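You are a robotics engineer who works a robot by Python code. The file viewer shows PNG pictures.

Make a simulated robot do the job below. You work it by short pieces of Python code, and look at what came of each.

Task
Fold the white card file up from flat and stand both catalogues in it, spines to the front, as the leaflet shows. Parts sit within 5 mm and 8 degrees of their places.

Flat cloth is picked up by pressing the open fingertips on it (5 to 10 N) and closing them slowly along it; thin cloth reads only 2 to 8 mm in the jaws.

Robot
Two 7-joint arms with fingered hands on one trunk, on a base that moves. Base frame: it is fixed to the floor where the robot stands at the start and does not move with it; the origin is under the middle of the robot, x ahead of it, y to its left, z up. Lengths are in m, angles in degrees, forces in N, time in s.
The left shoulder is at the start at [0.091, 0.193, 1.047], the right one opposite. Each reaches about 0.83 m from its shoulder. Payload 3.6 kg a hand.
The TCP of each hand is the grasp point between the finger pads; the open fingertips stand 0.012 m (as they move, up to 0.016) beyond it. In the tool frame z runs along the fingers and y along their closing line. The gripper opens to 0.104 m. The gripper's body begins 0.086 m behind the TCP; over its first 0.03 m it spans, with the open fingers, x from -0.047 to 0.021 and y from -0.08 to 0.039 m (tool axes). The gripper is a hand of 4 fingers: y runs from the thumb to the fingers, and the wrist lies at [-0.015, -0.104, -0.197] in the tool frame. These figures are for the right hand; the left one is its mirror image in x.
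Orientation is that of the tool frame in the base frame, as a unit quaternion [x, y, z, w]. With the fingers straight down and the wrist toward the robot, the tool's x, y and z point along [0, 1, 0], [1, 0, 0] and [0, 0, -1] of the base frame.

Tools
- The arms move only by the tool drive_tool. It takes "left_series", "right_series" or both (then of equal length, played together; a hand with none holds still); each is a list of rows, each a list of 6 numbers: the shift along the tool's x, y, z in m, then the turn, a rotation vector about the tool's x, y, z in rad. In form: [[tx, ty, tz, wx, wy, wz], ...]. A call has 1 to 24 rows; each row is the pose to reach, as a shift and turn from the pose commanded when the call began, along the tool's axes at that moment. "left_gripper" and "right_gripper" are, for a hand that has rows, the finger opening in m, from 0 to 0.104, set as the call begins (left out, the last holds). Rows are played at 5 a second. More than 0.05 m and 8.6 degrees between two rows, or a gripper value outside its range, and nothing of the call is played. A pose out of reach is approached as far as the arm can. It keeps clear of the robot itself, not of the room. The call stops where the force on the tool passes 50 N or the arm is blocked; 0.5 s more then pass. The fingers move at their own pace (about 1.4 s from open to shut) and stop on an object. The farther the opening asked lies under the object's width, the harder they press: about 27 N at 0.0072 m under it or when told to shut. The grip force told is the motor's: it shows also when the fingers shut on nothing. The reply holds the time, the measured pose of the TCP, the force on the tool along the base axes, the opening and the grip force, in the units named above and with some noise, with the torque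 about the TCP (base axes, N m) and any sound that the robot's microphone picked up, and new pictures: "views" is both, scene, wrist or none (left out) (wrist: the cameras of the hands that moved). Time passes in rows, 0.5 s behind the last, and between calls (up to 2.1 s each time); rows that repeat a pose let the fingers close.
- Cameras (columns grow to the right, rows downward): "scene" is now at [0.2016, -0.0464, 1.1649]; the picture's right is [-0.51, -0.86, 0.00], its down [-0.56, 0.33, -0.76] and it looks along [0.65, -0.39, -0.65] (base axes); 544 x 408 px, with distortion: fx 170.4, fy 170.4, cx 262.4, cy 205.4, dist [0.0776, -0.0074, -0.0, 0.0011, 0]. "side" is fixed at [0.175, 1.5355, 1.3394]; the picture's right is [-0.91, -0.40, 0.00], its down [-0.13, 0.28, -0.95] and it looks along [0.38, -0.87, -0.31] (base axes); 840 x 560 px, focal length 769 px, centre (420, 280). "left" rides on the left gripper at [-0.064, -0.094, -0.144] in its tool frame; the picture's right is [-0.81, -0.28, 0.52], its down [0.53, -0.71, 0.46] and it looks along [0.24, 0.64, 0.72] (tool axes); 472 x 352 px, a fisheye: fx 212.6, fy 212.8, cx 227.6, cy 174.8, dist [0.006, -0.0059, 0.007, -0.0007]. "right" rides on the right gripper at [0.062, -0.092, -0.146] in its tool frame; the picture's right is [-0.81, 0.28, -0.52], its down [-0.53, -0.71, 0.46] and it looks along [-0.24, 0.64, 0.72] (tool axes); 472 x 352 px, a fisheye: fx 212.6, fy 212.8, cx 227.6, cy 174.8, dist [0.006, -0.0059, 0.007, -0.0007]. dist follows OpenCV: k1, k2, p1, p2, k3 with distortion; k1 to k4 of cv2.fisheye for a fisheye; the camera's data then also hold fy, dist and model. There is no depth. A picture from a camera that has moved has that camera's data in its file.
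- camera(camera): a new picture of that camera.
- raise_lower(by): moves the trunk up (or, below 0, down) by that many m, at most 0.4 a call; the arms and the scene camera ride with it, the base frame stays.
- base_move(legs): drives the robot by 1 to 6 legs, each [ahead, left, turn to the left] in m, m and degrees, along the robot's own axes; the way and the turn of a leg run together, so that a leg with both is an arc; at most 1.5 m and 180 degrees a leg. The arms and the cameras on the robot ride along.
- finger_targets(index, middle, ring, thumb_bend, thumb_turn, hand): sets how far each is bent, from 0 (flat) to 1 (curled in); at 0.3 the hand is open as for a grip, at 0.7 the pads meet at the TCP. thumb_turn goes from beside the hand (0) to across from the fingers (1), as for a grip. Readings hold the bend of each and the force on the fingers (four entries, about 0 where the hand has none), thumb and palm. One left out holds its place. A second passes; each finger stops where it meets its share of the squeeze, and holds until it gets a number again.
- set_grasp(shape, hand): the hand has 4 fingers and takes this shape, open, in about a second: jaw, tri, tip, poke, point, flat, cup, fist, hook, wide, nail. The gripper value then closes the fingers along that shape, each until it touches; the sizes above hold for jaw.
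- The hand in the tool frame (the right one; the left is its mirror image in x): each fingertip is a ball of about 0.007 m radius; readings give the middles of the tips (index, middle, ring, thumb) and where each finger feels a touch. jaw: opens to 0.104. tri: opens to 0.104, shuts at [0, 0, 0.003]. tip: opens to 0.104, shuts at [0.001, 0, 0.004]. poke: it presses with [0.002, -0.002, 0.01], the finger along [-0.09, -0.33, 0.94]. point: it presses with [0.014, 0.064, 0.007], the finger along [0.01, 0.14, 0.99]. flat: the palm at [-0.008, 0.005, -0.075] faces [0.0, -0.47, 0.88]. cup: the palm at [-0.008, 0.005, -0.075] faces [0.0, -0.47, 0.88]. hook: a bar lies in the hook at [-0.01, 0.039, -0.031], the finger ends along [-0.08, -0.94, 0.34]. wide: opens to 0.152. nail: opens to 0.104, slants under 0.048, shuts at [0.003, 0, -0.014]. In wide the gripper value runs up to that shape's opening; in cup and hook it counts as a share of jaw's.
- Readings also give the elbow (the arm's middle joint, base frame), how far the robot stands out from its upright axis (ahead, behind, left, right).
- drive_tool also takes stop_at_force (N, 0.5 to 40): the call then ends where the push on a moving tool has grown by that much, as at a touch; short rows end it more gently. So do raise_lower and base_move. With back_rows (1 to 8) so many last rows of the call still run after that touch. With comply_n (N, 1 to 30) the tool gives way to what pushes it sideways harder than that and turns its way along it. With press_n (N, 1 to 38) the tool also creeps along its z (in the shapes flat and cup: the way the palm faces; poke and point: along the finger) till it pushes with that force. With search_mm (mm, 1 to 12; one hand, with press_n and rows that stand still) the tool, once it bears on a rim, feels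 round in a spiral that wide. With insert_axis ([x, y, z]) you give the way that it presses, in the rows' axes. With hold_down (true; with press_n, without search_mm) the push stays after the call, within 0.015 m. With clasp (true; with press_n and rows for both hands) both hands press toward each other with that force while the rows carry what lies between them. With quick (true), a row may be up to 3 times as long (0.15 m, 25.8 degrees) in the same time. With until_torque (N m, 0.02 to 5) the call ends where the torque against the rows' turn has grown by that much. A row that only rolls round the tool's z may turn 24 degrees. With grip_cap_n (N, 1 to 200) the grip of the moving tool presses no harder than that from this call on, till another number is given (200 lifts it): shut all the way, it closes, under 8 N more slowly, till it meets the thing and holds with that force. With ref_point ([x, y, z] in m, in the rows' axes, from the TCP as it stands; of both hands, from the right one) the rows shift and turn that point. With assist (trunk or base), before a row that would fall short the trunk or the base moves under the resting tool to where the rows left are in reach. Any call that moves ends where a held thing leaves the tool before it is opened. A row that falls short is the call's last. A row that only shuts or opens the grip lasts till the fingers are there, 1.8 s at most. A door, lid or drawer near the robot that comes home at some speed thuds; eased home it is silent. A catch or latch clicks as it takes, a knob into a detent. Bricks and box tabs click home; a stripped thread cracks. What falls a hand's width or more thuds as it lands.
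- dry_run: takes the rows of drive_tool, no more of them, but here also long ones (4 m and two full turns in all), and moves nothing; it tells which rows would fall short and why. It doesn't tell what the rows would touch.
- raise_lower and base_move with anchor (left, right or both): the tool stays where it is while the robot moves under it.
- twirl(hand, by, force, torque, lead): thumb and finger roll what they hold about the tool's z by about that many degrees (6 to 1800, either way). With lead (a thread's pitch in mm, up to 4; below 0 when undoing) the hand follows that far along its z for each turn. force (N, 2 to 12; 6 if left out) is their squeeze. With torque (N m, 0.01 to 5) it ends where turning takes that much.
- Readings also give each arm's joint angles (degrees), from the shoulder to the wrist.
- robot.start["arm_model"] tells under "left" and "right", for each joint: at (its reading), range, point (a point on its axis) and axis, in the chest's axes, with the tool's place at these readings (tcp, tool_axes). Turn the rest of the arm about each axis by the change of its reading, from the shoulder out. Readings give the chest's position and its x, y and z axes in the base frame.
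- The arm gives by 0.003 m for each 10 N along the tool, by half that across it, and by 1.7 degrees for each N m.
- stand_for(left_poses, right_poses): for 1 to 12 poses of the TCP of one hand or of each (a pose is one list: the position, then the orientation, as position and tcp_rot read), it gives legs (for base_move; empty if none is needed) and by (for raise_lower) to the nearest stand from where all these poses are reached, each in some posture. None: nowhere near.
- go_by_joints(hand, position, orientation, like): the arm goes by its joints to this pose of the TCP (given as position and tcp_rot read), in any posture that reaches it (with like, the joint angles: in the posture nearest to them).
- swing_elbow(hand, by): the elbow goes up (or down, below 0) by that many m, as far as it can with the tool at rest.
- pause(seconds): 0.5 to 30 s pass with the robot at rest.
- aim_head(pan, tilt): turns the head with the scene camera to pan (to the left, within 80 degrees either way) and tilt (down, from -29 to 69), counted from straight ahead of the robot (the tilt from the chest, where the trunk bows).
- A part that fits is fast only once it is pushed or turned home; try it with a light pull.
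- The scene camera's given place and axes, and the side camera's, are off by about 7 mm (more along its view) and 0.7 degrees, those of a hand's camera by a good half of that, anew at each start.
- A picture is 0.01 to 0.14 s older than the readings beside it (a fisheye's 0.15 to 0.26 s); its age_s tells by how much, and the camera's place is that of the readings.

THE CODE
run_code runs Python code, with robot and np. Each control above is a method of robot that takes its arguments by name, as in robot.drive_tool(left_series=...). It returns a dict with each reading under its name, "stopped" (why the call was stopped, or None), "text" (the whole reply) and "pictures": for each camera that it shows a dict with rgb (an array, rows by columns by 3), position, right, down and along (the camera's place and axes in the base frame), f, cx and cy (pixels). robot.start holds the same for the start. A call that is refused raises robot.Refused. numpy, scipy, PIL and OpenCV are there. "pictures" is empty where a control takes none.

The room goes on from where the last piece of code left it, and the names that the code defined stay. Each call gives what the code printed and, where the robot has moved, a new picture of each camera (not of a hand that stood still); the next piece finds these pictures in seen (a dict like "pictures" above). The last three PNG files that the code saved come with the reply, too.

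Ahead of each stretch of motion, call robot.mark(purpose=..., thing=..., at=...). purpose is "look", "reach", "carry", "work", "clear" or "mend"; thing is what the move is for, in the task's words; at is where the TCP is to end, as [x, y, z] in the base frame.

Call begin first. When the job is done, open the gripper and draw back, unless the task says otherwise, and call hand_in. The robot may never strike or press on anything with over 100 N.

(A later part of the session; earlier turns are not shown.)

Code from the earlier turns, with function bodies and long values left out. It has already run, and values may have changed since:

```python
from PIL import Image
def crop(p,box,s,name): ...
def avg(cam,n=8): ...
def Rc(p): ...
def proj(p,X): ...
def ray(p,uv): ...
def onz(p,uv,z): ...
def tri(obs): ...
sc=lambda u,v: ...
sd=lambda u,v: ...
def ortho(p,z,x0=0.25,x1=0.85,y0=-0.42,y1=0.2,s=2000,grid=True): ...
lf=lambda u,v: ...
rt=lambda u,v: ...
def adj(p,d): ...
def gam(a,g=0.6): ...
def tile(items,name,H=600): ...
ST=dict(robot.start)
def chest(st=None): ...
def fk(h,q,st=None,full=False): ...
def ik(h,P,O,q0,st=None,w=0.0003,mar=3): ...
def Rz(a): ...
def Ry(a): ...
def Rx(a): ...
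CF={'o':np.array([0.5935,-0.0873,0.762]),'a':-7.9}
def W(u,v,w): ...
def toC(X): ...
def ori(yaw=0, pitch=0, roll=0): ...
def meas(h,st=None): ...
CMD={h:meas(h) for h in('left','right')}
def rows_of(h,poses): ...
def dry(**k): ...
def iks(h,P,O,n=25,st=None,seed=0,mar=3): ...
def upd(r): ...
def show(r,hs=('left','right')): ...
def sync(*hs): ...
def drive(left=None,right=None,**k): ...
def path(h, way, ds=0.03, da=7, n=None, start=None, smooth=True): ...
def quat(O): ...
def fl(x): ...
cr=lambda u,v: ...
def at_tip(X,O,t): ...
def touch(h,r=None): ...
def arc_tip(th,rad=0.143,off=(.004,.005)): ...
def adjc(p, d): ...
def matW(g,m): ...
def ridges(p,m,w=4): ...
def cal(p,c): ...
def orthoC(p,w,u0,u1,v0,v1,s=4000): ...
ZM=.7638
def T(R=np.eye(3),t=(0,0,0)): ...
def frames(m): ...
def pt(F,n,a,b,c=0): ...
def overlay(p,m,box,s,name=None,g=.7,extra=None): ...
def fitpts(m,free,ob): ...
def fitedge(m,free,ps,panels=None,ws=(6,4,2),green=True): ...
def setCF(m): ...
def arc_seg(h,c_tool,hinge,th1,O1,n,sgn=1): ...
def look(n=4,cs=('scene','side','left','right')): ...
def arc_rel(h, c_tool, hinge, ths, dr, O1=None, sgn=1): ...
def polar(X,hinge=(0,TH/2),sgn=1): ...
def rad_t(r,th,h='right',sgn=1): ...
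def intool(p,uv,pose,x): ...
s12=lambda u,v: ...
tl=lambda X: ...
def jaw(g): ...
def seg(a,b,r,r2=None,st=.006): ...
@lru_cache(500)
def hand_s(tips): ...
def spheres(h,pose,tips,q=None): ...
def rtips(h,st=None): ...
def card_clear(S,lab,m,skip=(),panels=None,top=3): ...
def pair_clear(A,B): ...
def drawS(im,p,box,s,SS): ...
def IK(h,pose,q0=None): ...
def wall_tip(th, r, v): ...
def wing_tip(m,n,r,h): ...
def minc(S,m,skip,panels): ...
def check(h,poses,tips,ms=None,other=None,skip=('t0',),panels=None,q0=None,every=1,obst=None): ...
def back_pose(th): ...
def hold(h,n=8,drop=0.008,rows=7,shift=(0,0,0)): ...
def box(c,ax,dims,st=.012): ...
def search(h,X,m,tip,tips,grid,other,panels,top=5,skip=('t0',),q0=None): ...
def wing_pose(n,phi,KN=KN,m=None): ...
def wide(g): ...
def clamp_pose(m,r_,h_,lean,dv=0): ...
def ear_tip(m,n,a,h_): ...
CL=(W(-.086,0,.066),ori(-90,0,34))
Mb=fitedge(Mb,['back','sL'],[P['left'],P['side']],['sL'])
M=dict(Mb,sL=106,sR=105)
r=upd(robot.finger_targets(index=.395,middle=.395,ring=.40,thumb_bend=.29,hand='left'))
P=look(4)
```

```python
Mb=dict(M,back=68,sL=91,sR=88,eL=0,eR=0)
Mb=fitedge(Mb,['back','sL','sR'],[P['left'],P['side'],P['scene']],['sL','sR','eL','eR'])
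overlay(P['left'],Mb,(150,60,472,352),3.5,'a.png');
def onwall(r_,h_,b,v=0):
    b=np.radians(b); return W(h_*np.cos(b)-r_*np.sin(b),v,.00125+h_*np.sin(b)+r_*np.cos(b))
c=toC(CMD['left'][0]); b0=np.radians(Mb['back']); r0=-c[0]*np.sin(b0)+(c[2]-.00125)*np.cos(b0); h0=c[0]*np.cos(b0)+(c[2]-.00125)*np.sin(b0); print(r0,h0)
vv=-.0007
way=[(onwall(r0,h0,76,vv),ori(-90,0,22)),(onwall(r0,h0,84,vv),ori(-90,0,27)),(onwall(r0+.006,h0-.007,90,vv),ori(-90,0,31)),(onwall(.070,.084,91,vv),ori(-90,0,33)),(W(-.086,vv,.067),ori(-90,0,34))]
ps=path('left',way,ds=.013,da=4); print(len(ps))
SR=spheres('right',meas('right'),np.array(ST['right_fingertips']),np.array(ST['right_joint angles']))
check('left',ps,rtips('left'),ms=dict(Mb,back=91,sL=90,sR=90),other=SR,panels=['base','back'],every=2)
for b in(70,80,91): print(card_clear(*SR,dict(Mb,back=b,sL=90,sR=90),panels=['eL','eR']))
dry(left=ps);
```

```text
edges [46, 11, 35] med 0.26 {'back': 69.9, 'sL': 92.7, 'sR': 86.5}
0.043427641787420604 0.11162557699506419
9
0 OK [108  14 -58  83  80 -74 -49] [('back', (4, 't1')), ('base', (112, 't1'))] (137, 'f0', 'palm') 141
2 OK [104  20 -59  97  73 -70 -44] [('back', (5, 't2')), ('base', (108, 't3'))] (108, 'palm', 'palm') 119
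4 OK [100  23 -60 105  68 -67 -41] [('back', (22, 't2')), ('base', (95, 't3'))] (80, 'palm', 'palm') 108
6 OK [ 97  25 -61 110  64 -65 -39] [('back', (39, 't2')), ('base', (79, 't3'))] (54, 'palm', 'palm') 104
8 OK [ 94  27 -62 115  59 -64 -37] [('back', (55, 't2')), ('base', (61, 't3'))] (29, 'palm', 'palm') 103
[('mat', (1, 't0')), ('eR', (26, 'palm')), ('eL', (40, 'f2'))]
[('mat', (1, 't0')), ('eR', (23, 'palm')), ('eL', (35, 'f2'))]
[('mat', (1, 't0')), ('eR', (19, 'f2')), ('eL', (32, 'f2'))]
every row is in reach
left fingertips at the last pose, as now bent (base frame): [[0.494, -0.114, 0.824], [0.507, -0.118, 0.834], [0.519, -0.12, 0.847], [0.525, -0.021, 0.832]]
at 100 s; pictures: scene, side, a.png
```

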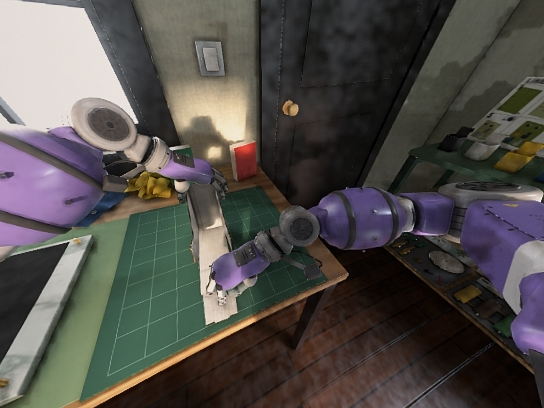

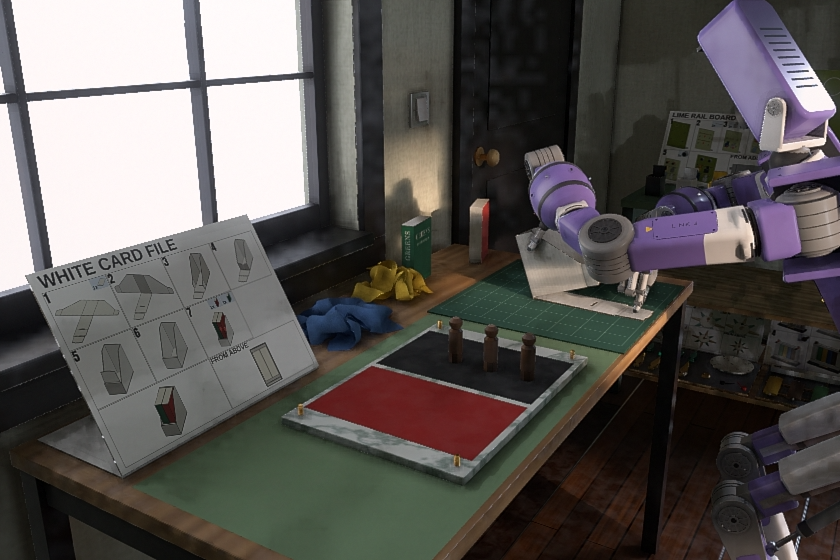

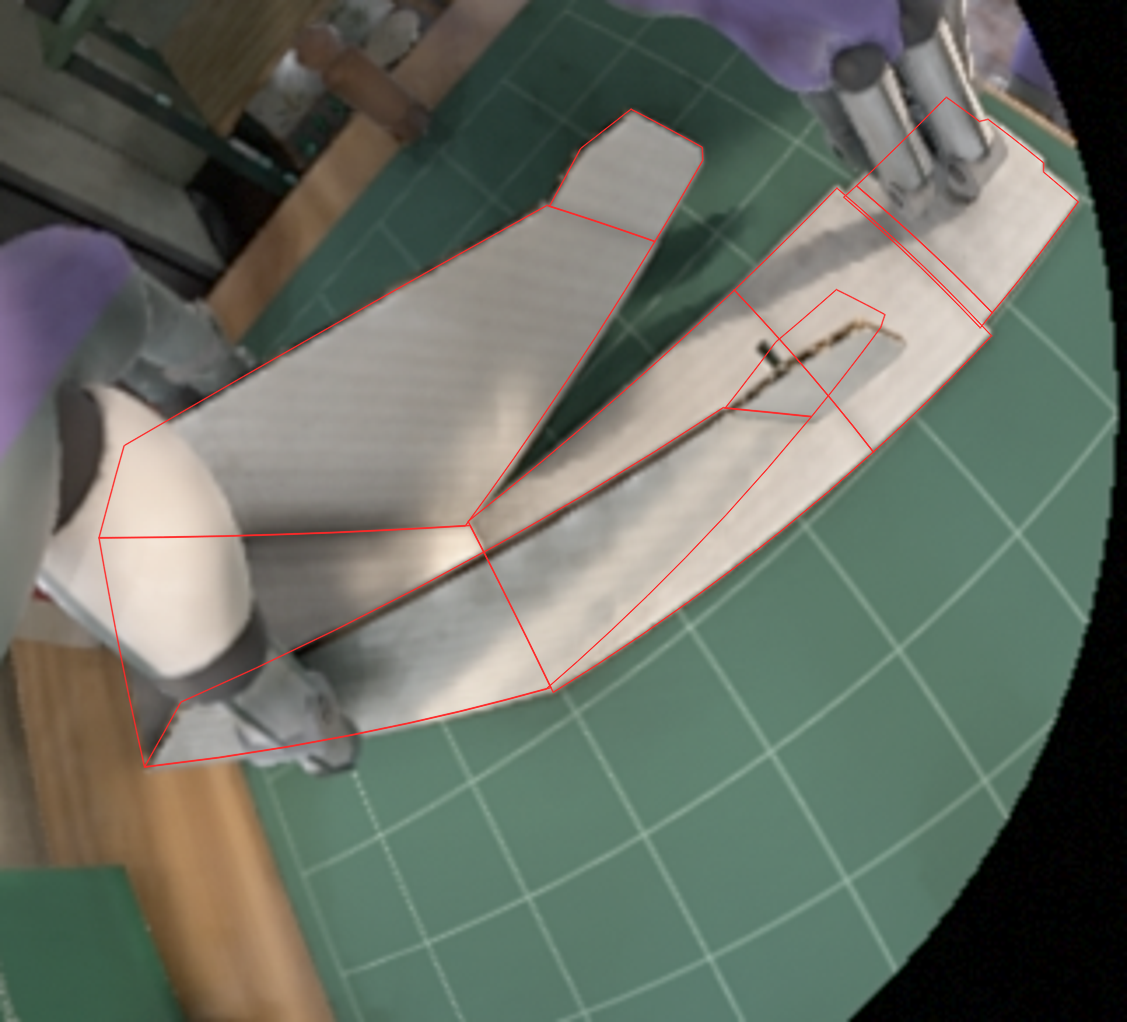

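```python
M=dict(Mb,eL=-17)
vv=.0008
way=[(onwall(r0,h0,76,vv*0-.0005),ori(-90,0,23)),(onwall(r0,h0,81,vv),ori(-90,0,28)),(onwall(r0,h0,86,vv),ori(-90,0,33))]
ps=path('left',way,ds=.009,da=4); print(len(ps))
robot.mark(purpose='work',thing='card file back wall and sides',at=fl(ps[-1][0]))
r=drive(left=ps); show(r); print(r['left_bend'],touch('left'))
P=look(4)
Mb=dict(M,back=86,sL=90,sR=89.5)
Mb=fitedge(Mb,['back','sL','sR','eL','eR'],[P['left'],P['side'],P['scene']],['sL','sR','eL','eR'])
overlay(P['left'],Mb,(150,60,472,352),3.5,'a.png');
```

```text
5
t 101.4 stopped: None {}
left tcp(card) [-0.0365  0.0001  0.1144] cmd-meas [0.001  0.0007 0.0012] ang 0.5 F(card) [0.  0.7 0.4] gap 0.083 grip 0.7 ff [0.7, 0.1, 0.0, 0.0, 1.0, 0.0]
   tips(card) [[-0.0382, -0.046, 0.1071], [-0.0247, -0.0472, 0.1178], [-0.0132, -0.0465, 0.1309], [-0.0293, 0.0501, 0.1151]] q [102.0, 22.0, -58.9, 102.3, 68.5, -66.4, -43.2]
right tcp(card) [-0.22   -0.0084  0.0098] cmd-meas [-0.0021 -0.0007 -0.0091] ang 0.9 F(card) [-0.7  0.9 21.8] gap 0.0001 grip 0.0 ff [22.2, 0.0, 0.0, 0.1, 0.1, 0.1]
   tips(card) [[-0.223, -0.0036, 0.0079], [-0.2092, -0.028, 0.0524], [-0.193, -0.0335, 0.0589], [-0.2236, -0.0281, 0.0461]] q [88.1, 65.1, -75.4, 129.9, 98.3, -31.5, -39.1]
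[0.39, 0.39, 0.4, 0.34, 1.0] [[-0.054, -0.0387, 0.128], None, None, [-0.0452, 0.0383, 0.135]]
edges [58, 3, 35] med 0.5 {'back': 85.1, 'sL': 88.4, 'sR': 89.9, 'eL': -6.8, 'eR': 4.0}
at 101 s; pictures: scene, left, side, a.png
```

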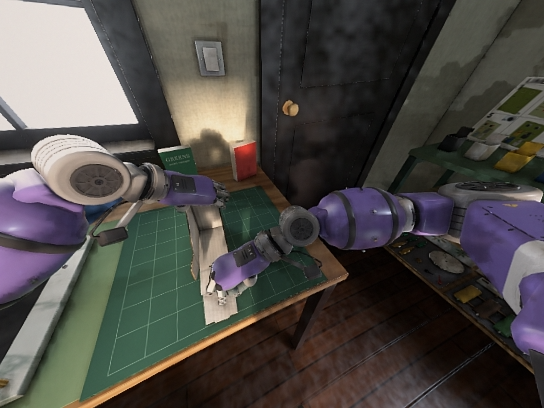

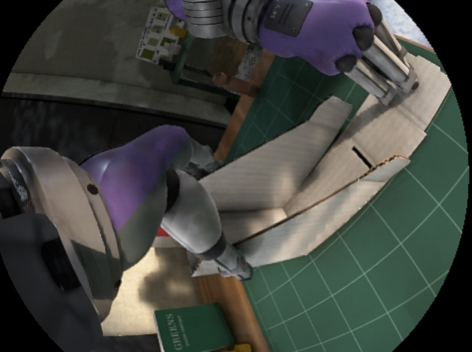

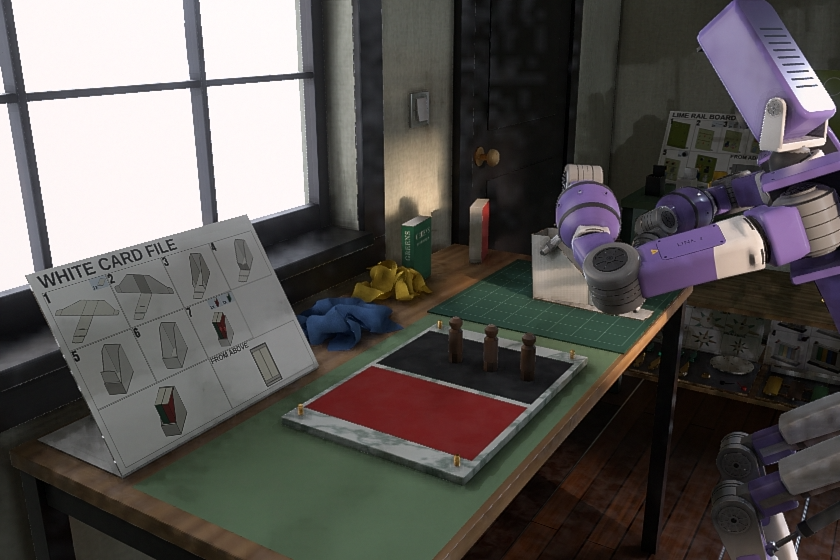

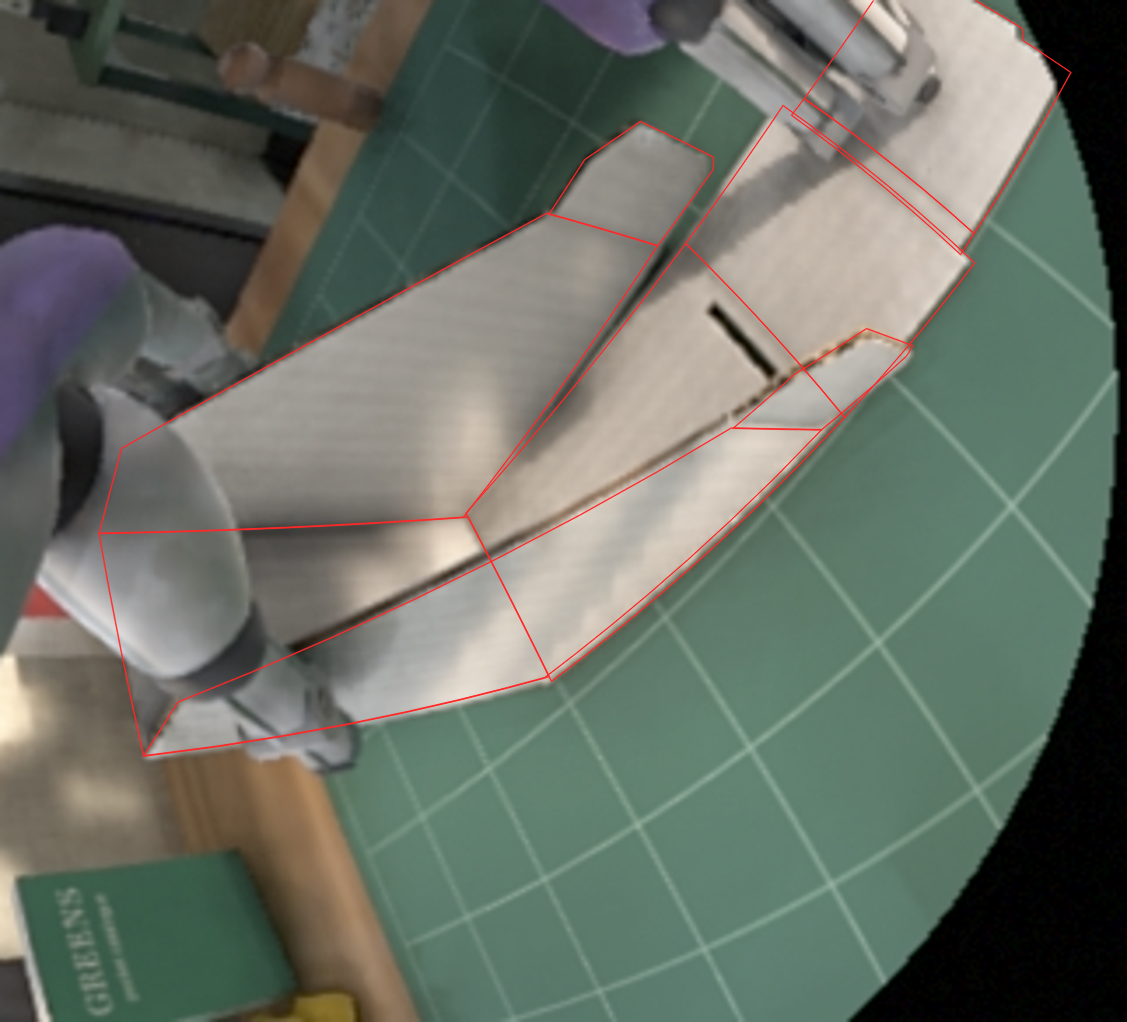

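```python
r=upd(robot.finger_targets(index=.412,middle=.405,hand='left')); print(touch('left'),r['left_finger forces'])
vv=-.0003
way=[(onwall(r0,h0,87.5,vv),ori(-90,0,34)),(onwall(r0+.002,h0-.002,91,vv),ori(-90,0,35)),(onwall(.066,.089,91,vv),ori(-90,0,35)),(W(-.086,vv,.069),ori(-90,0,35))]
ps=[way[0]]+path('left',way[1:],ds=.011,da=4,start=way[0]); print(len(ps))
robot.mark(purpose='work',thing='card file back wall and sides',at=fl(ps[-1][0]))
r=drive(left=ps); show(r); print(r['left_bend'],touch('left'))
P=look(4)
Mb=dict(M,back=91,sL=90,sR=90,eL=-12,eR=0)
Mb=fitedge(Mb,['back','sR','eR'],[P['left'],P['side'],P['scene']],['sL','sR','eL','eR'])
overlay(P['left'],Mb,(150,40,472,352),3.5,'a.png');
Image.fromarray(gam(P['right']['rgb'],.8)).resize((944,704),Image.BICUBIC).save('b.png')
```

```text
[[-0.039, -0.0377, 0.1082], None, None, [-0.0456, 0.0336, 0.133]] [0.9, 0.0, 0.0, 0.0, 0.8, 0.0]
8
t 104.8 stopped: None {}
left tcp(card) [-0.0863 -0.0007  0.0691] cmd-meas [ 0.0003  0.0004 -0.0001] ang 0.4 F(card) [ 0.  -0.7  0. ] gap 0.0624 grip 0.3 ff [0.8, 0.0, 0.0, 0.0, 0.6, 0.0]
   tips(card) [[-0.0873, -0.0428, 0.062], [-0.0756, -0.0446, 0.072], [-0.0636, -0.0473, 0.0863], [-0.0789, 0.0346, 0.0661]] q [94.1, 28.0, -62.5, 116.0, 58.4, -62.7, -36.2]
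right tcp(card) [-0.2201 -0.0079  0.0107] cmd-meas [-0.0019 -0.0012 -0.01  ] ang 1.0 F(card) [-0.6  0.7 21.5] gap 0.0001 grip 0.2 ff [22.2, 0.1, 0.0, 0.0, 0.0, 0.0]
   tips(card) [[-0.2224, -0.004, 0.0077], [-0.2092, -0.0275, 0.0532], [-0.1931, -0.033, 0.0597], [-0.2237, -0.0277, 0.047]] q [88.2, 65.1, -75.4, 129.9, 98.3, -31.5, -39.0]
[0.43, 0.41, 0.4, 0.36, 1.0] [[-0.0875, -0.0368, 0.062], None, None, [-0.0785, 0.0277, 0.0668]]
edges [34, 24, 4] med 0.49 {'back': 91.0, 'sR': 89.2, 'eR': 4.2}
at 105 s; pictures: scene, left, side, a.png, b.png
```

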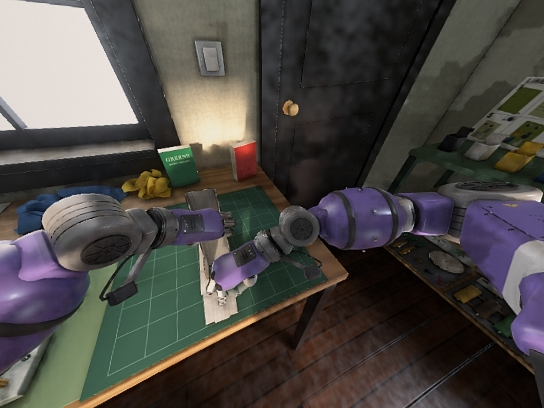

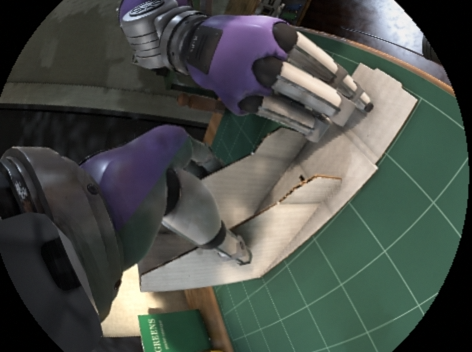

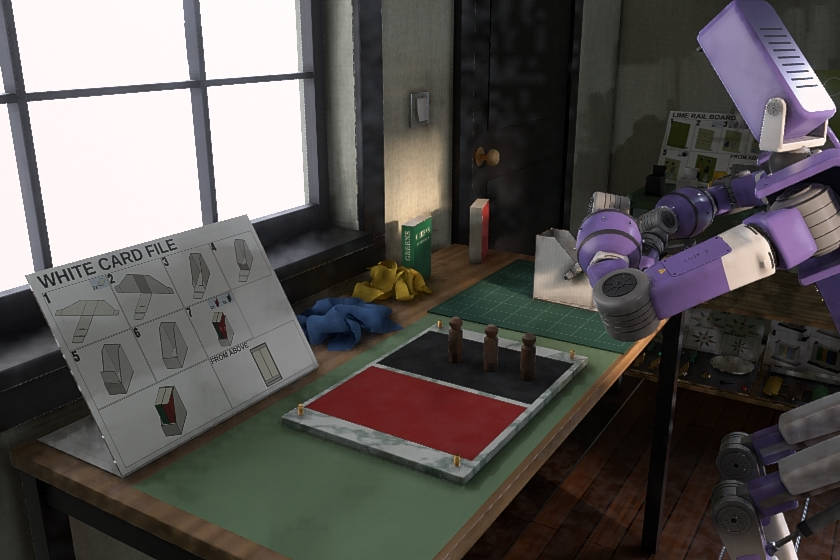

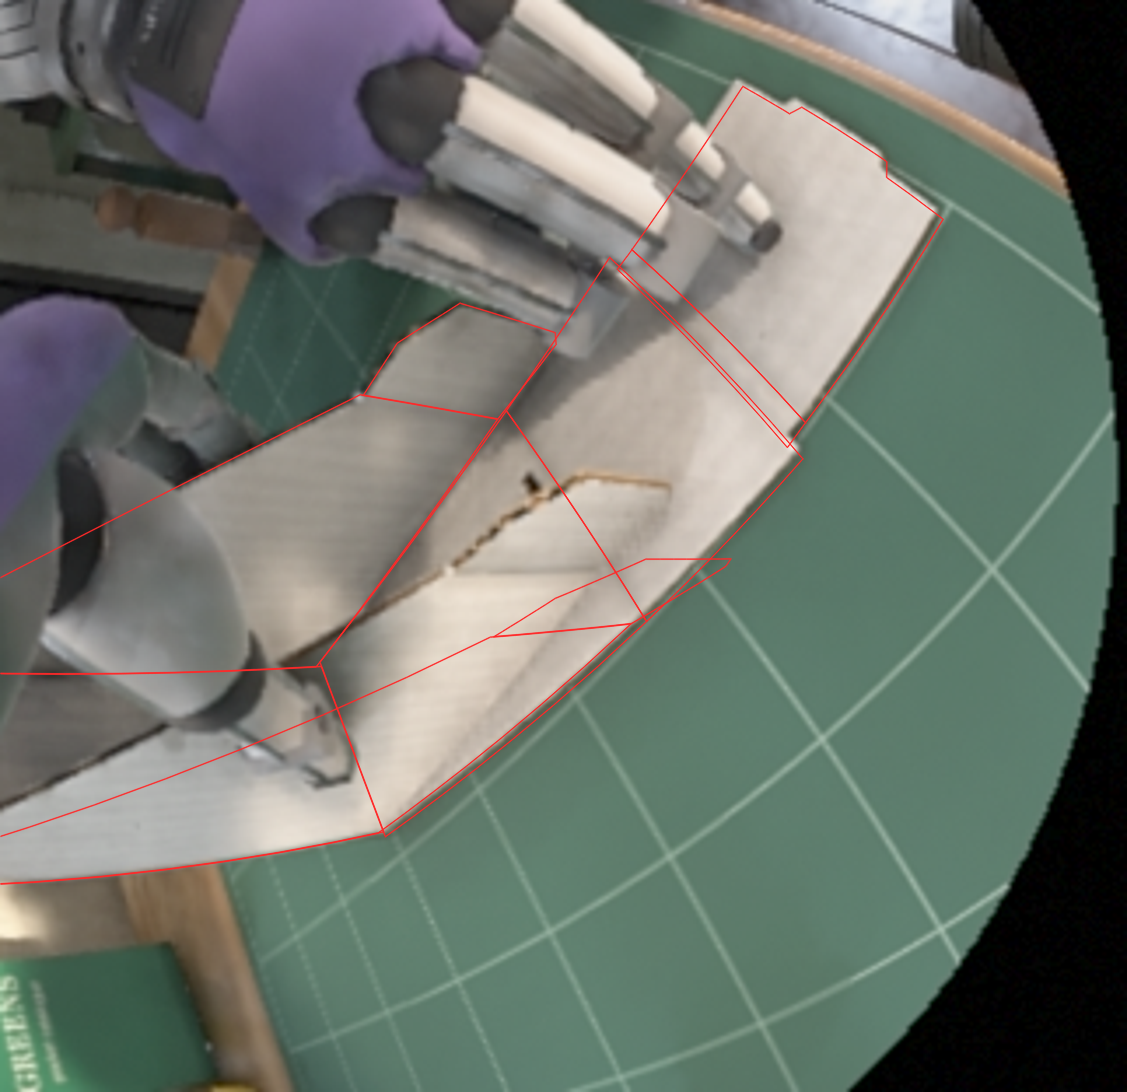

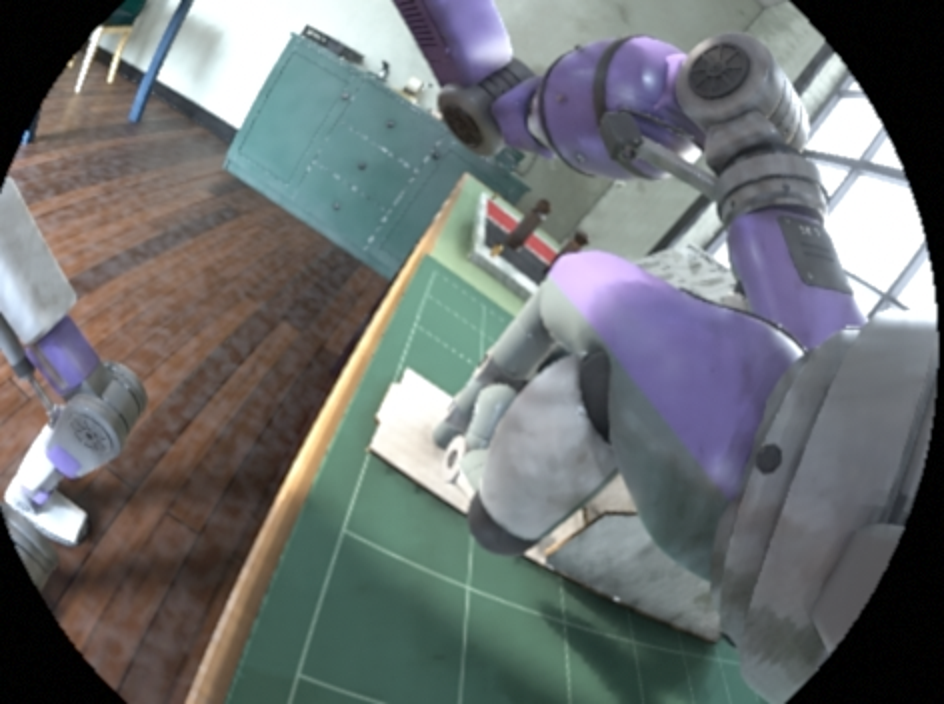

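```python
robot.mark(purpose='mend',thing='card file left side',at=fl(CMD['left'][0]))
r=upd(robot.finger_targets(index=.415,middle=.405,ring=.40,thumb_bend=.297,hand='left')); show(r,('left',)); print(r['left_bend'],r['left_fingertips'],touch('left'))
P=look(4)
Mb=dict(M,back=91,sL=90.5,sR=90,eL=-12,eR=0)
Mb=fitedge(Mb,['x','y','yaw'],[P['left'],P['right'],P['scene']],['base','front','flap'])
overlay(P['left'],Mb,(150,40,472,352),3.5,'a.png');
overlay(P['right'],Mb,(160,160,400,352),4,'b.png');
```

```text
t 106.6 stopped: None {}
left tcp(card) [-0.0861 -0.0005  0.069 ] cmd-meas [0.0001 0.0002 0.    ] ang 0.4 F(card) [ 0.2 -0.9 -0.6] gap 0.0735 grip 0.5 ff [0.6, 0.1, 0.0, 0.1, 0.6, 0.0]
   tips(card) [[-0.0876, -0.0459, 0.0611], [-0.0738, -0.0463, 0.072], [-0.0633, -0.0472, 0.0862], [-0.0763, 0.0422, 0.0716]] q [94.2, 28.0, -62.5, 115.9, 58.5, -62.7, -36.3]
[0.4, 0.4, 0.4, 0.36, 1.0] [[-0.0059, 0.0453, 0.0059], [0.0117, 0.0458, 0.0049], [0.0284, 0.0467, -0.0007], [0.0096, -0.0427, 0.0032]] [[-0.1045, -0.0383, 0.0831], None, None, [-0.0948, 0.0319, 0.0917]]
edges [54, 48, 37] med 0.26 {'x': 0.5917, 'y': -0.0875, 'yaw': -12.2}
at 107 s; pictures: scene, side, a.png, b.png
```

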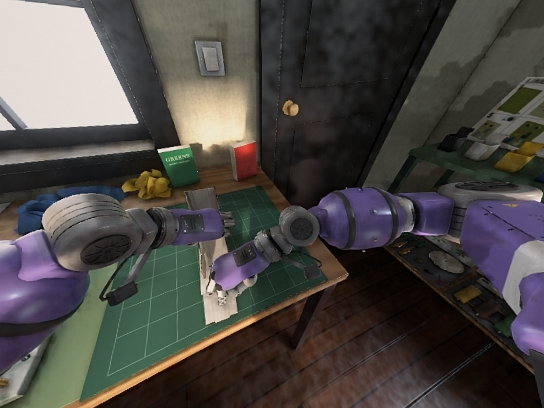

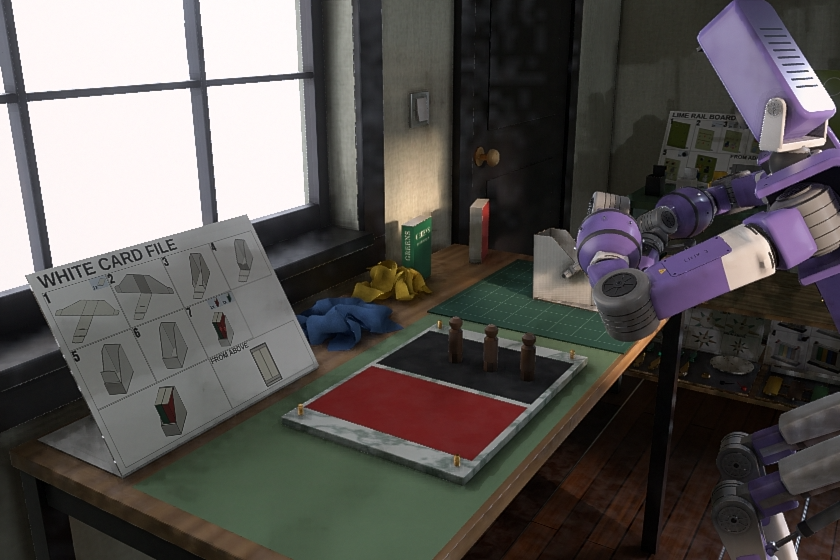

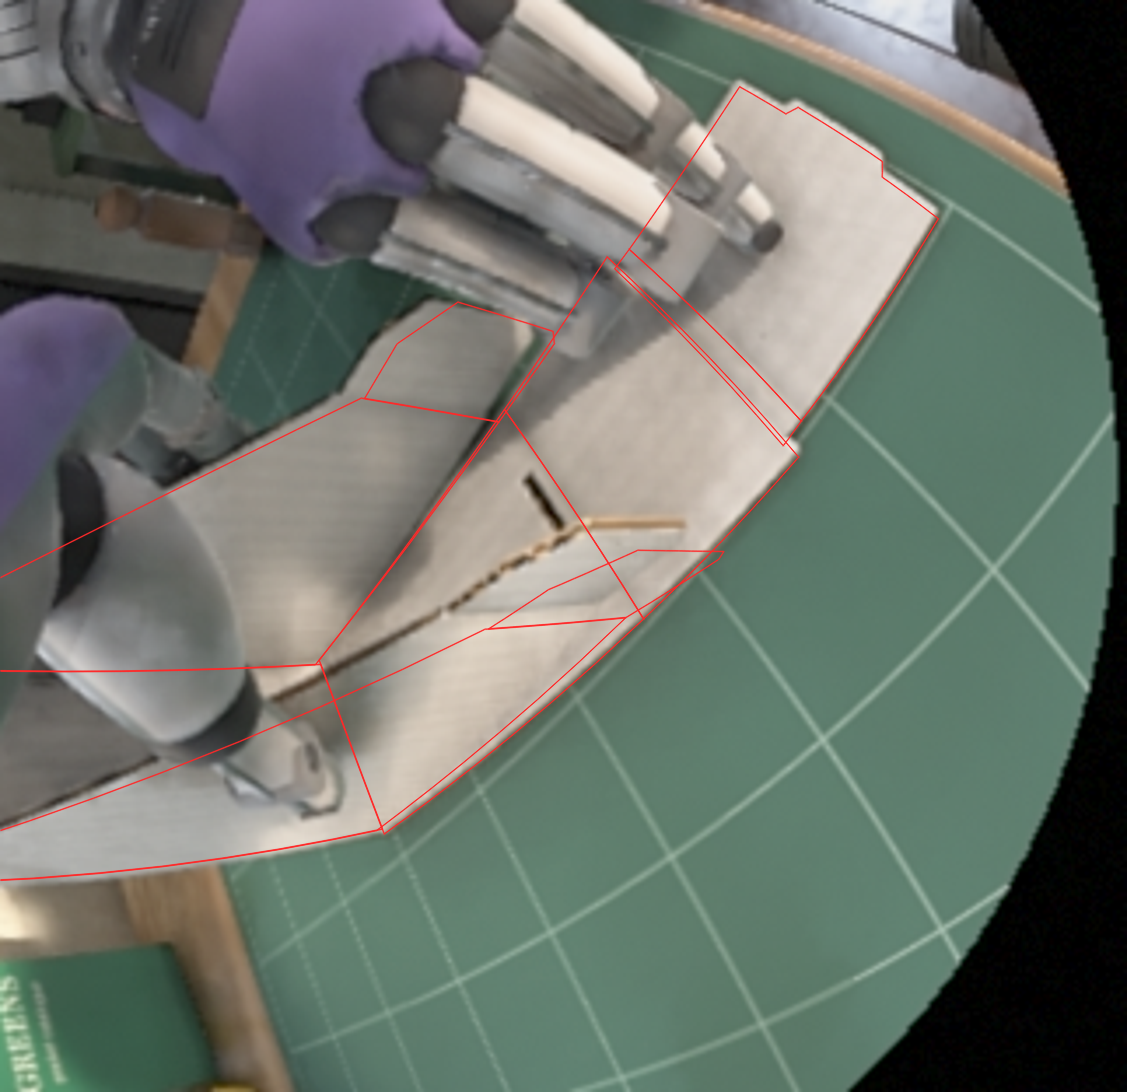

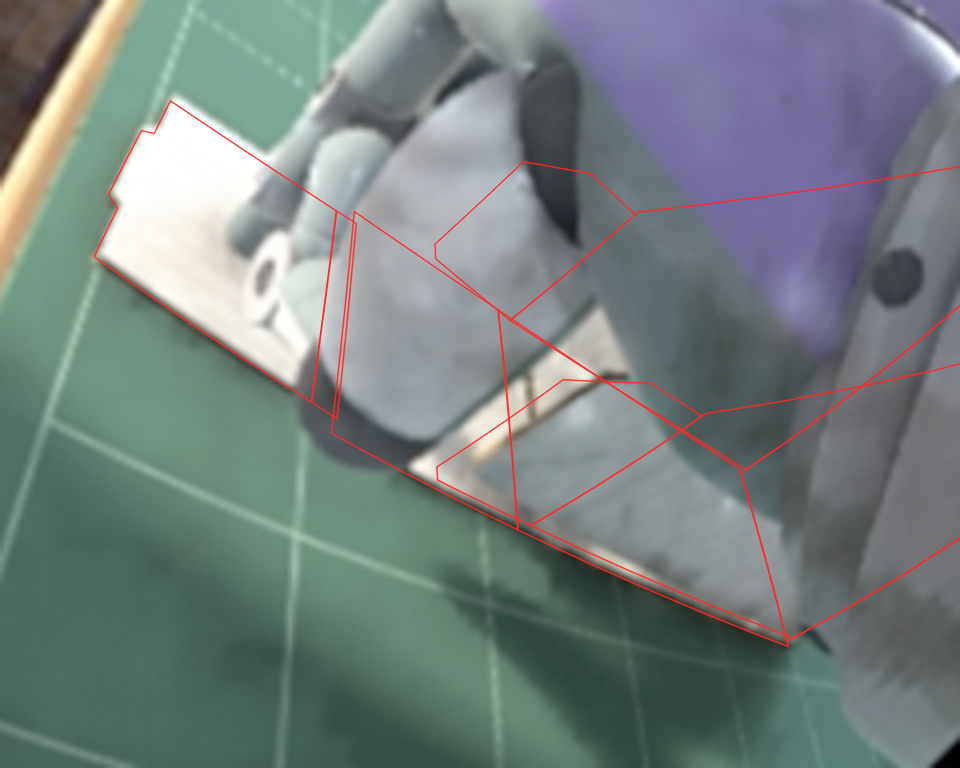

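```python
def px(x,y,o,s): return np.array([x/s+o[0]-.5,y/s+o[1]-.5])
L=lambda x,y:px(x,y,(150,40),3.5); R_=lambda x,y:px(x,y,(160,160),4)
ob=[(P['left'],('sL',.054,.132),L(445,612)),(P['left'],('eL',.053,.018),L(None or 505,568)),(P['left'],('eL',.043,.0335),L(585,523)),(P['left'],('eL',.007,.0335),L(685,523)),
    (P['left'],('sR',.054,-.132),L(343,392)),(P['left'],('eR',.043,-.0335),L(428,300)),(P['left'],('eR',.007,-.0335),L(533,335)),(P['right'],('eR',.007,-.0335),R_(476,460)),(P['right'],('eR',.043,-.0335),R_(602,373))]
Mc=fitpts(Mb,['back','sL','sR','eL','eR'],ob); print(Mc)
P=look(4); print(touch('left'))
overlay(P['left'],Mc,(150,40,472,352),3.5,'a.png');
overlay(P['right'],Mc,(160,160,400,352),4,'b.png');
overlay(P['side'],Mc,(510,200,630,330),7,'c.png');
```

```text
res [-0.   0.2 -1.3 -0.2  0.6 -0.3  0.7  0.1 -2.8  0.1  0.1 -0.3 -0.5 -3.2 -3.5 -0.4 -0.8 -0.8]
{'x': 0.5916771960203352, 'y': -0.08753843580384284, 'yaw': -12.245670399256325, 'back': 88.51534170316584, 'sL': 93.21369189189691, 'sR': 88.3205856582096, 'eL': -11.280569795474966, 'eR': 5.50717037777822, 'front': 0, 'r1': 0, 'r2': 0}
[[-0.1045, -0.0383, 0.0831], None, None, [-0.0948, 0.0319, 0.0917]]
at 107 s; pictures: a.png, b.png, c.png
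```

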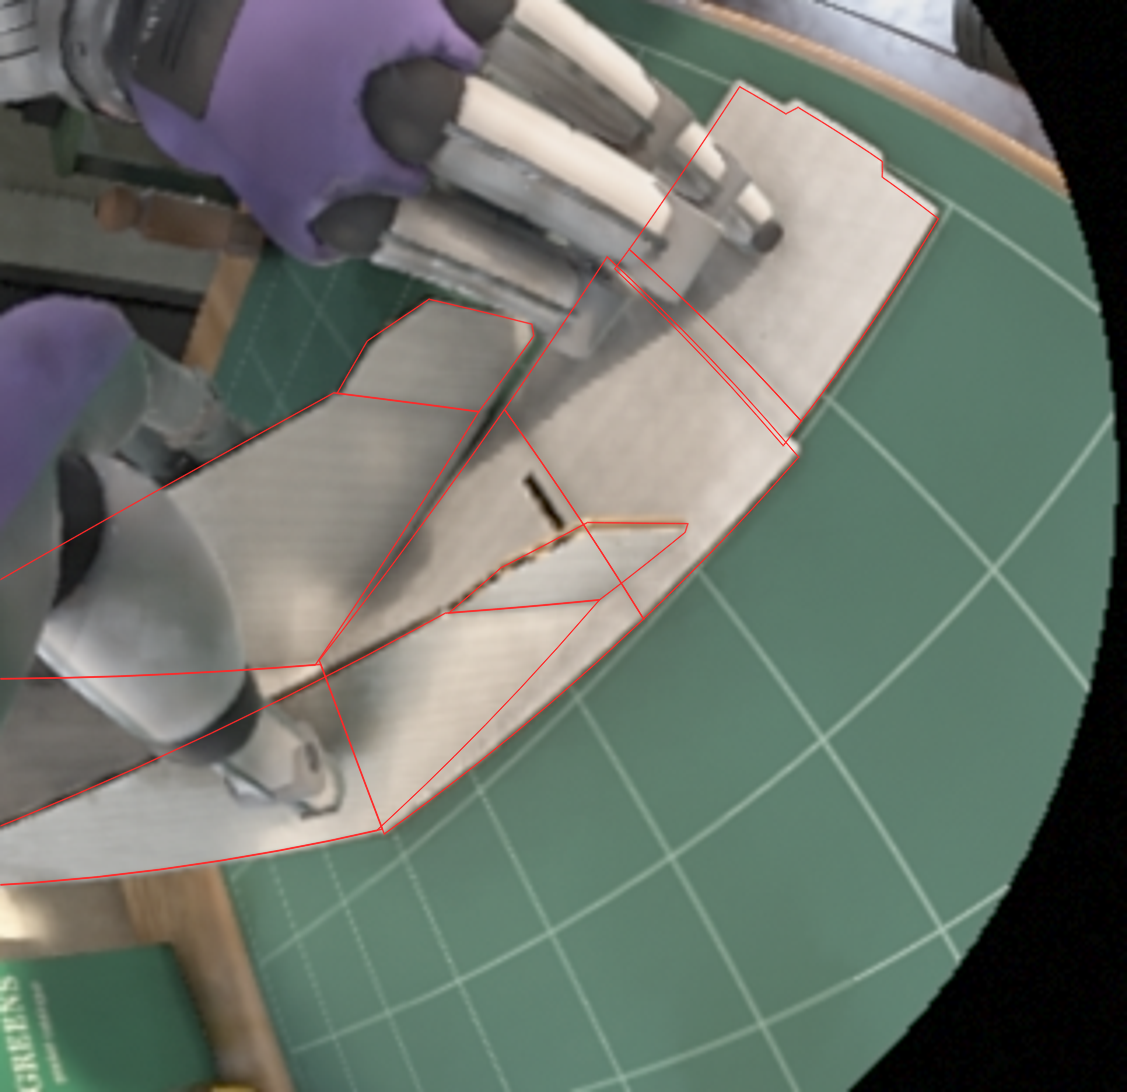

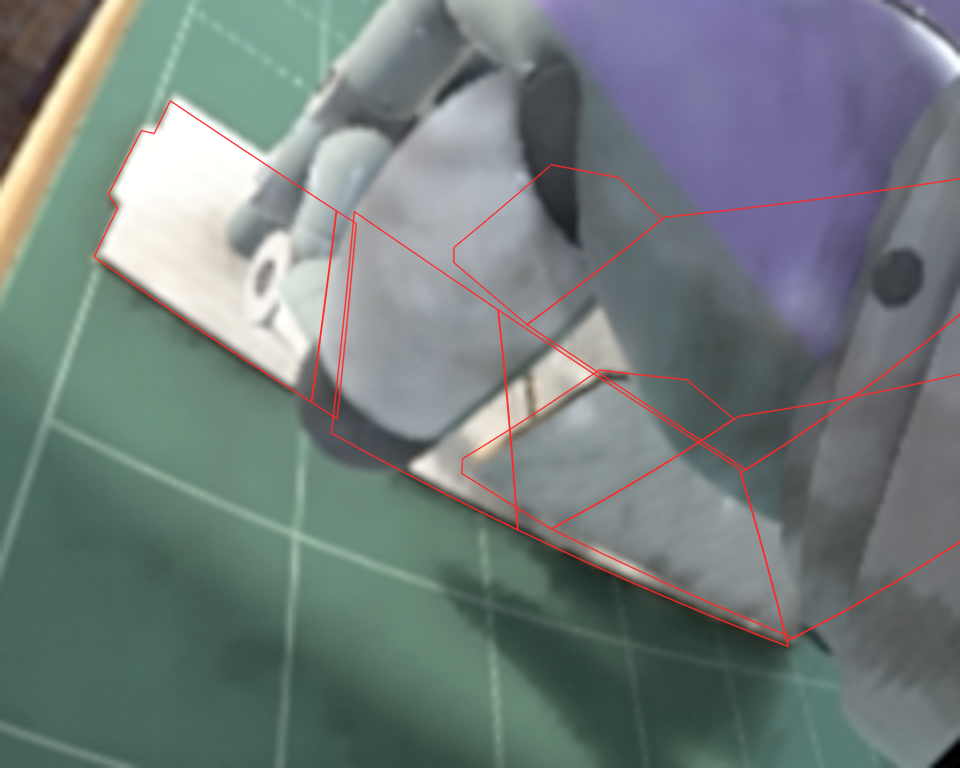

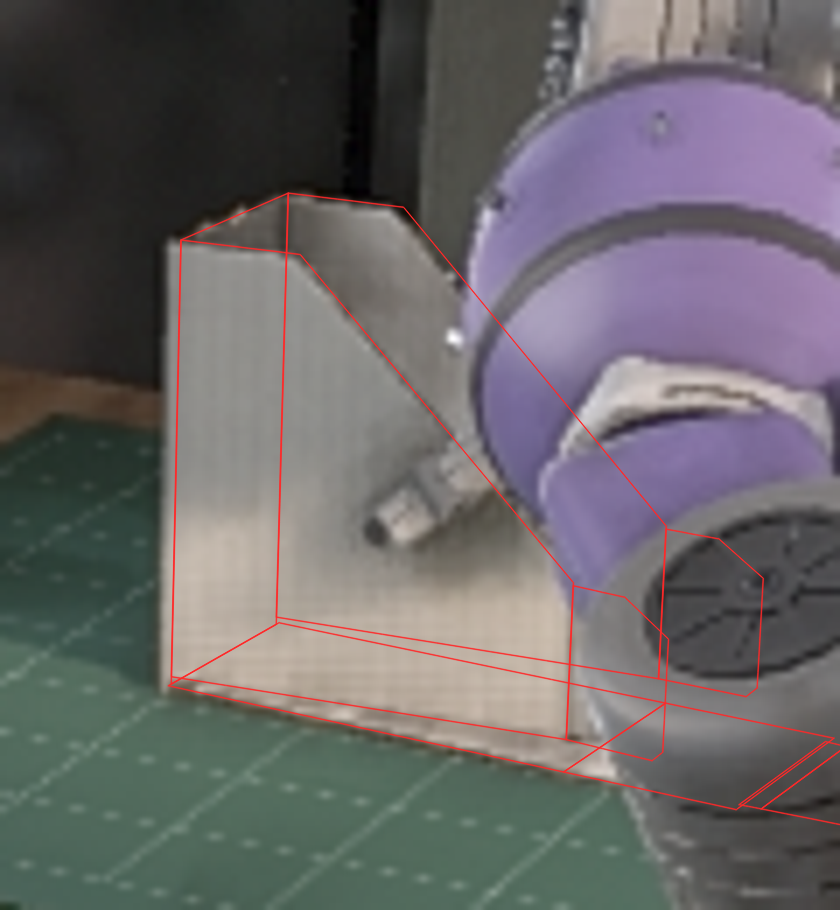

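```python
M=dict(Mc); setCF(M)
print(robot.start['arm_model']['left'])
Image.fromarray(gam(P['left']['rgb'],.8)).crop((270,0,472,160)).resize((1212,960),Image.BICUBIC).save('a.png')
Image.fromarray(gam(P['right']['rgb'],.8)).crop((110,70,270,352)).resize((640,1128),Image.BICUBIC).save('b.png')
```

```text
{'at': [118.04, 24.61, -47.33, 105.01, 52.97, -115.17, 56.36], 'range': [[-66.0, 170.0], [-23.0, 147.0], [-147.0, 147.0], [2.0, 144.0], [-164.0, 164.0], [-115.0, 115.0], [-172.0, 172.0]], 'point': [[0.02, 0.1246, 0.0], [0.02, 0.1926, 0.0], [0.0951, 0.2316, 0.04], [0.2689, 0.303, 0.155], [0.2677, 0.2403, 0.2285], [0.2179, 0.0927, 0.3472], [0.2703, 0.0927, 0.3307]], 'axis': [[0.0, -1.0, 0.0], [-0.4701, 0.0, 0.8826], [-0.8024, -0.4164, -0.4274], [0.5948, -0.6162, -0.5162], [0.2546, 0.7535, -0.6061], [-0.2506, -0.554, -0.7939], [-0.9536, 0.0, 0.301]], 'slides': [False, False, False, False, False, False, False], 'tcp': [0.4174, 0.0777, 0.2472], 'tool_axes': [[0.0, 1.0, 0.0], [0.8143, 0.0001, 0.5804], [0.5804, 0.0, -0.8143]]}
at 107 s; pictures: a.png, b.png
```

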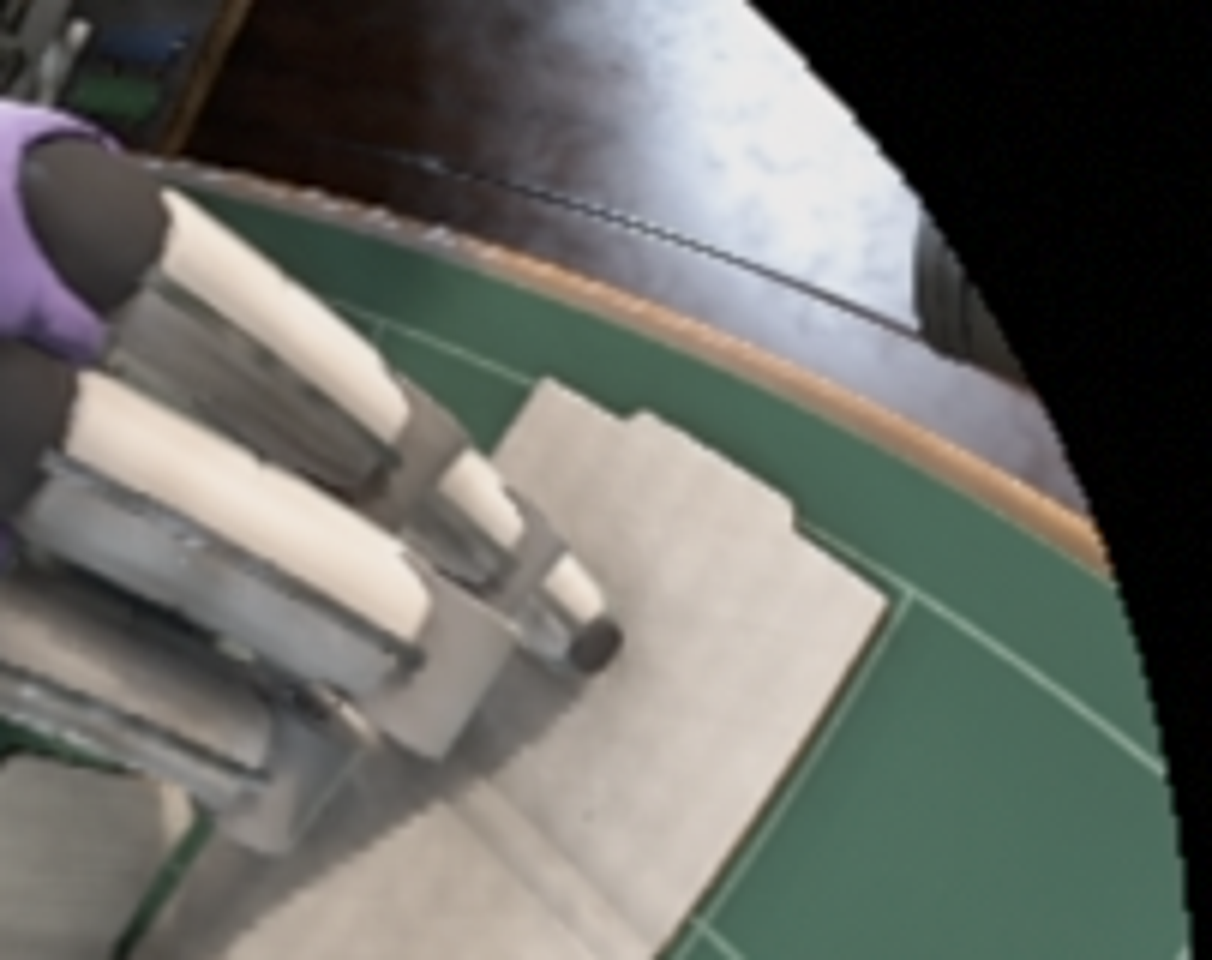

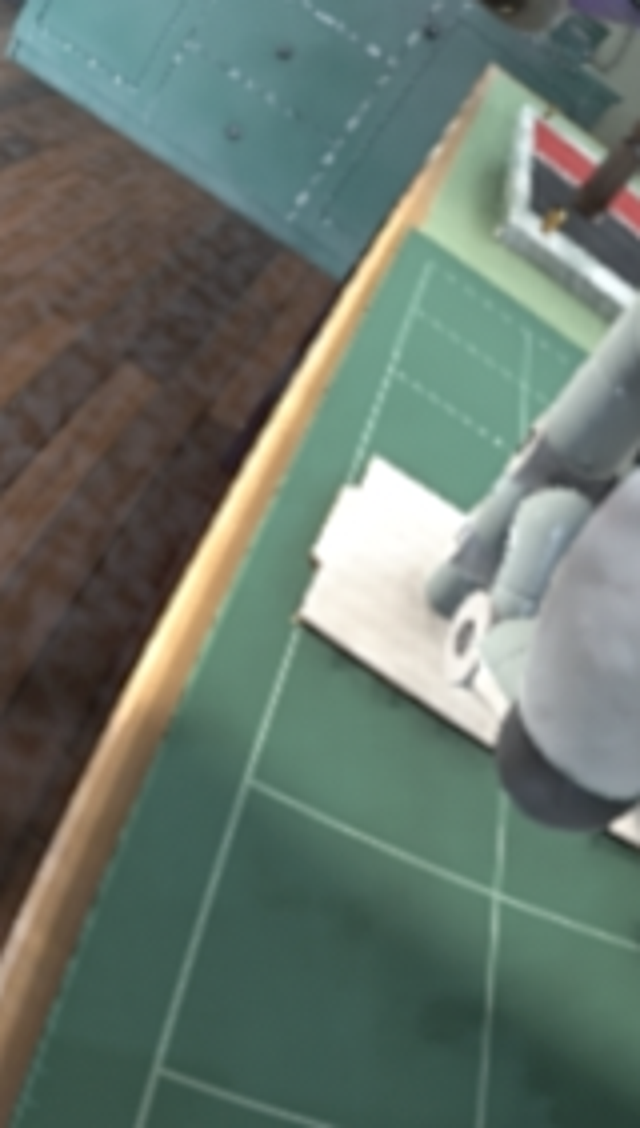

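```python
A=lambda x,y:px(x,y,(270,0),6); B=lambda x,y:px(x,y,(110,70),4)
print('table L',toC(onz(P['left'],np.array([A(300,185),A(600,283),A(850,386),A(1090,522)]),.761)))
print('mat L',toC(onz(P['left'],np.array([A(300,215),A(600,316),A(850,424),A(1105,578)]),ZM)))
print('tab L',toC(onz(P['left'],np.array([A(548,378),A(645,412),A(788,498),A(890,598)]),ZM+.0025)))
print('table R',toC(onz(P['right'],np.array([B(340,288),B(235,480),B(140,660),B(20,920)]),.761)))
print('mat R',toC(onz(P['right'],np.array([B(375,305),B(275,490),B(180,700),B(40,1010)]),ZM)))
print(ST['chest position'],ST['chest axes'],ST['stands out'])
for du in(.015,.03,.04):
    ps=(CMD['right'][0]+W(-du,0,.008)-W(0,0,0),CMD['right'][1]); print(du,IK('right',ps)[:2])
```

```text
table L [[-0.2651 -0.1076 -0.0028]
 [-0.2695 -0.0356 -0.0028]
 [-0.2734  0.0083 -0.0028]
 [-0.2757  0.0447 -0.0028]]
mat L [[-0.2588 -0.1     0.    ]
 [-0.264  -0.0303  0.    ]
 [-0.268   0.0125  0.    ]
 [-0.2703  0.0505  0.    ]]
tab L [[-0.2511 -0.0308  0.0025]
 [-0.2539 -0.0135  0.0025]
 [-0.2543  0.0118  0.0025]
 [-0.2514  0.0306  0.0025]]
table R [[-0.285   0.1151 -0.0028]
 [-0.2741 -0.0017 -0.0028]
 [-0.2696 -0.0575 -0.0028]
 [-0.2651 -0.1083 -0.0028]]
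mat R [[-0.272   0.1146  0.    ]
 [-0.2656  0.0001  0.    ]
 [-0.2606 -0.062   0.    ]
 [-0.2578 -0.119   0.    ]]
[0.0738, 0.0008, 1.0577] [[0.814, -0.0001, -0.5808], [0.0, 1.0, -0.0001], [0.5808, 0.0001, 0.814]] [0.538, 0.289, 0.386, 0.53]
0.015 (array([ 87.9313,  65.8666, -76.5151, 132.9392,  93.5805, -31.2216, -34.5368]), np.True_)
0.03 (array([ 86.8771,  66.6569, -76.9291, 135.8311,  89.0837, -30.3509, -30.6185]), np.True_)
0.04 (array([ 85.8693,  67.1036, -76.9314, 137.7176,  85.8384, -29.9826, -27.8734]), np.True_)
at 107 s; pictures: none, as the robot has not moved
```

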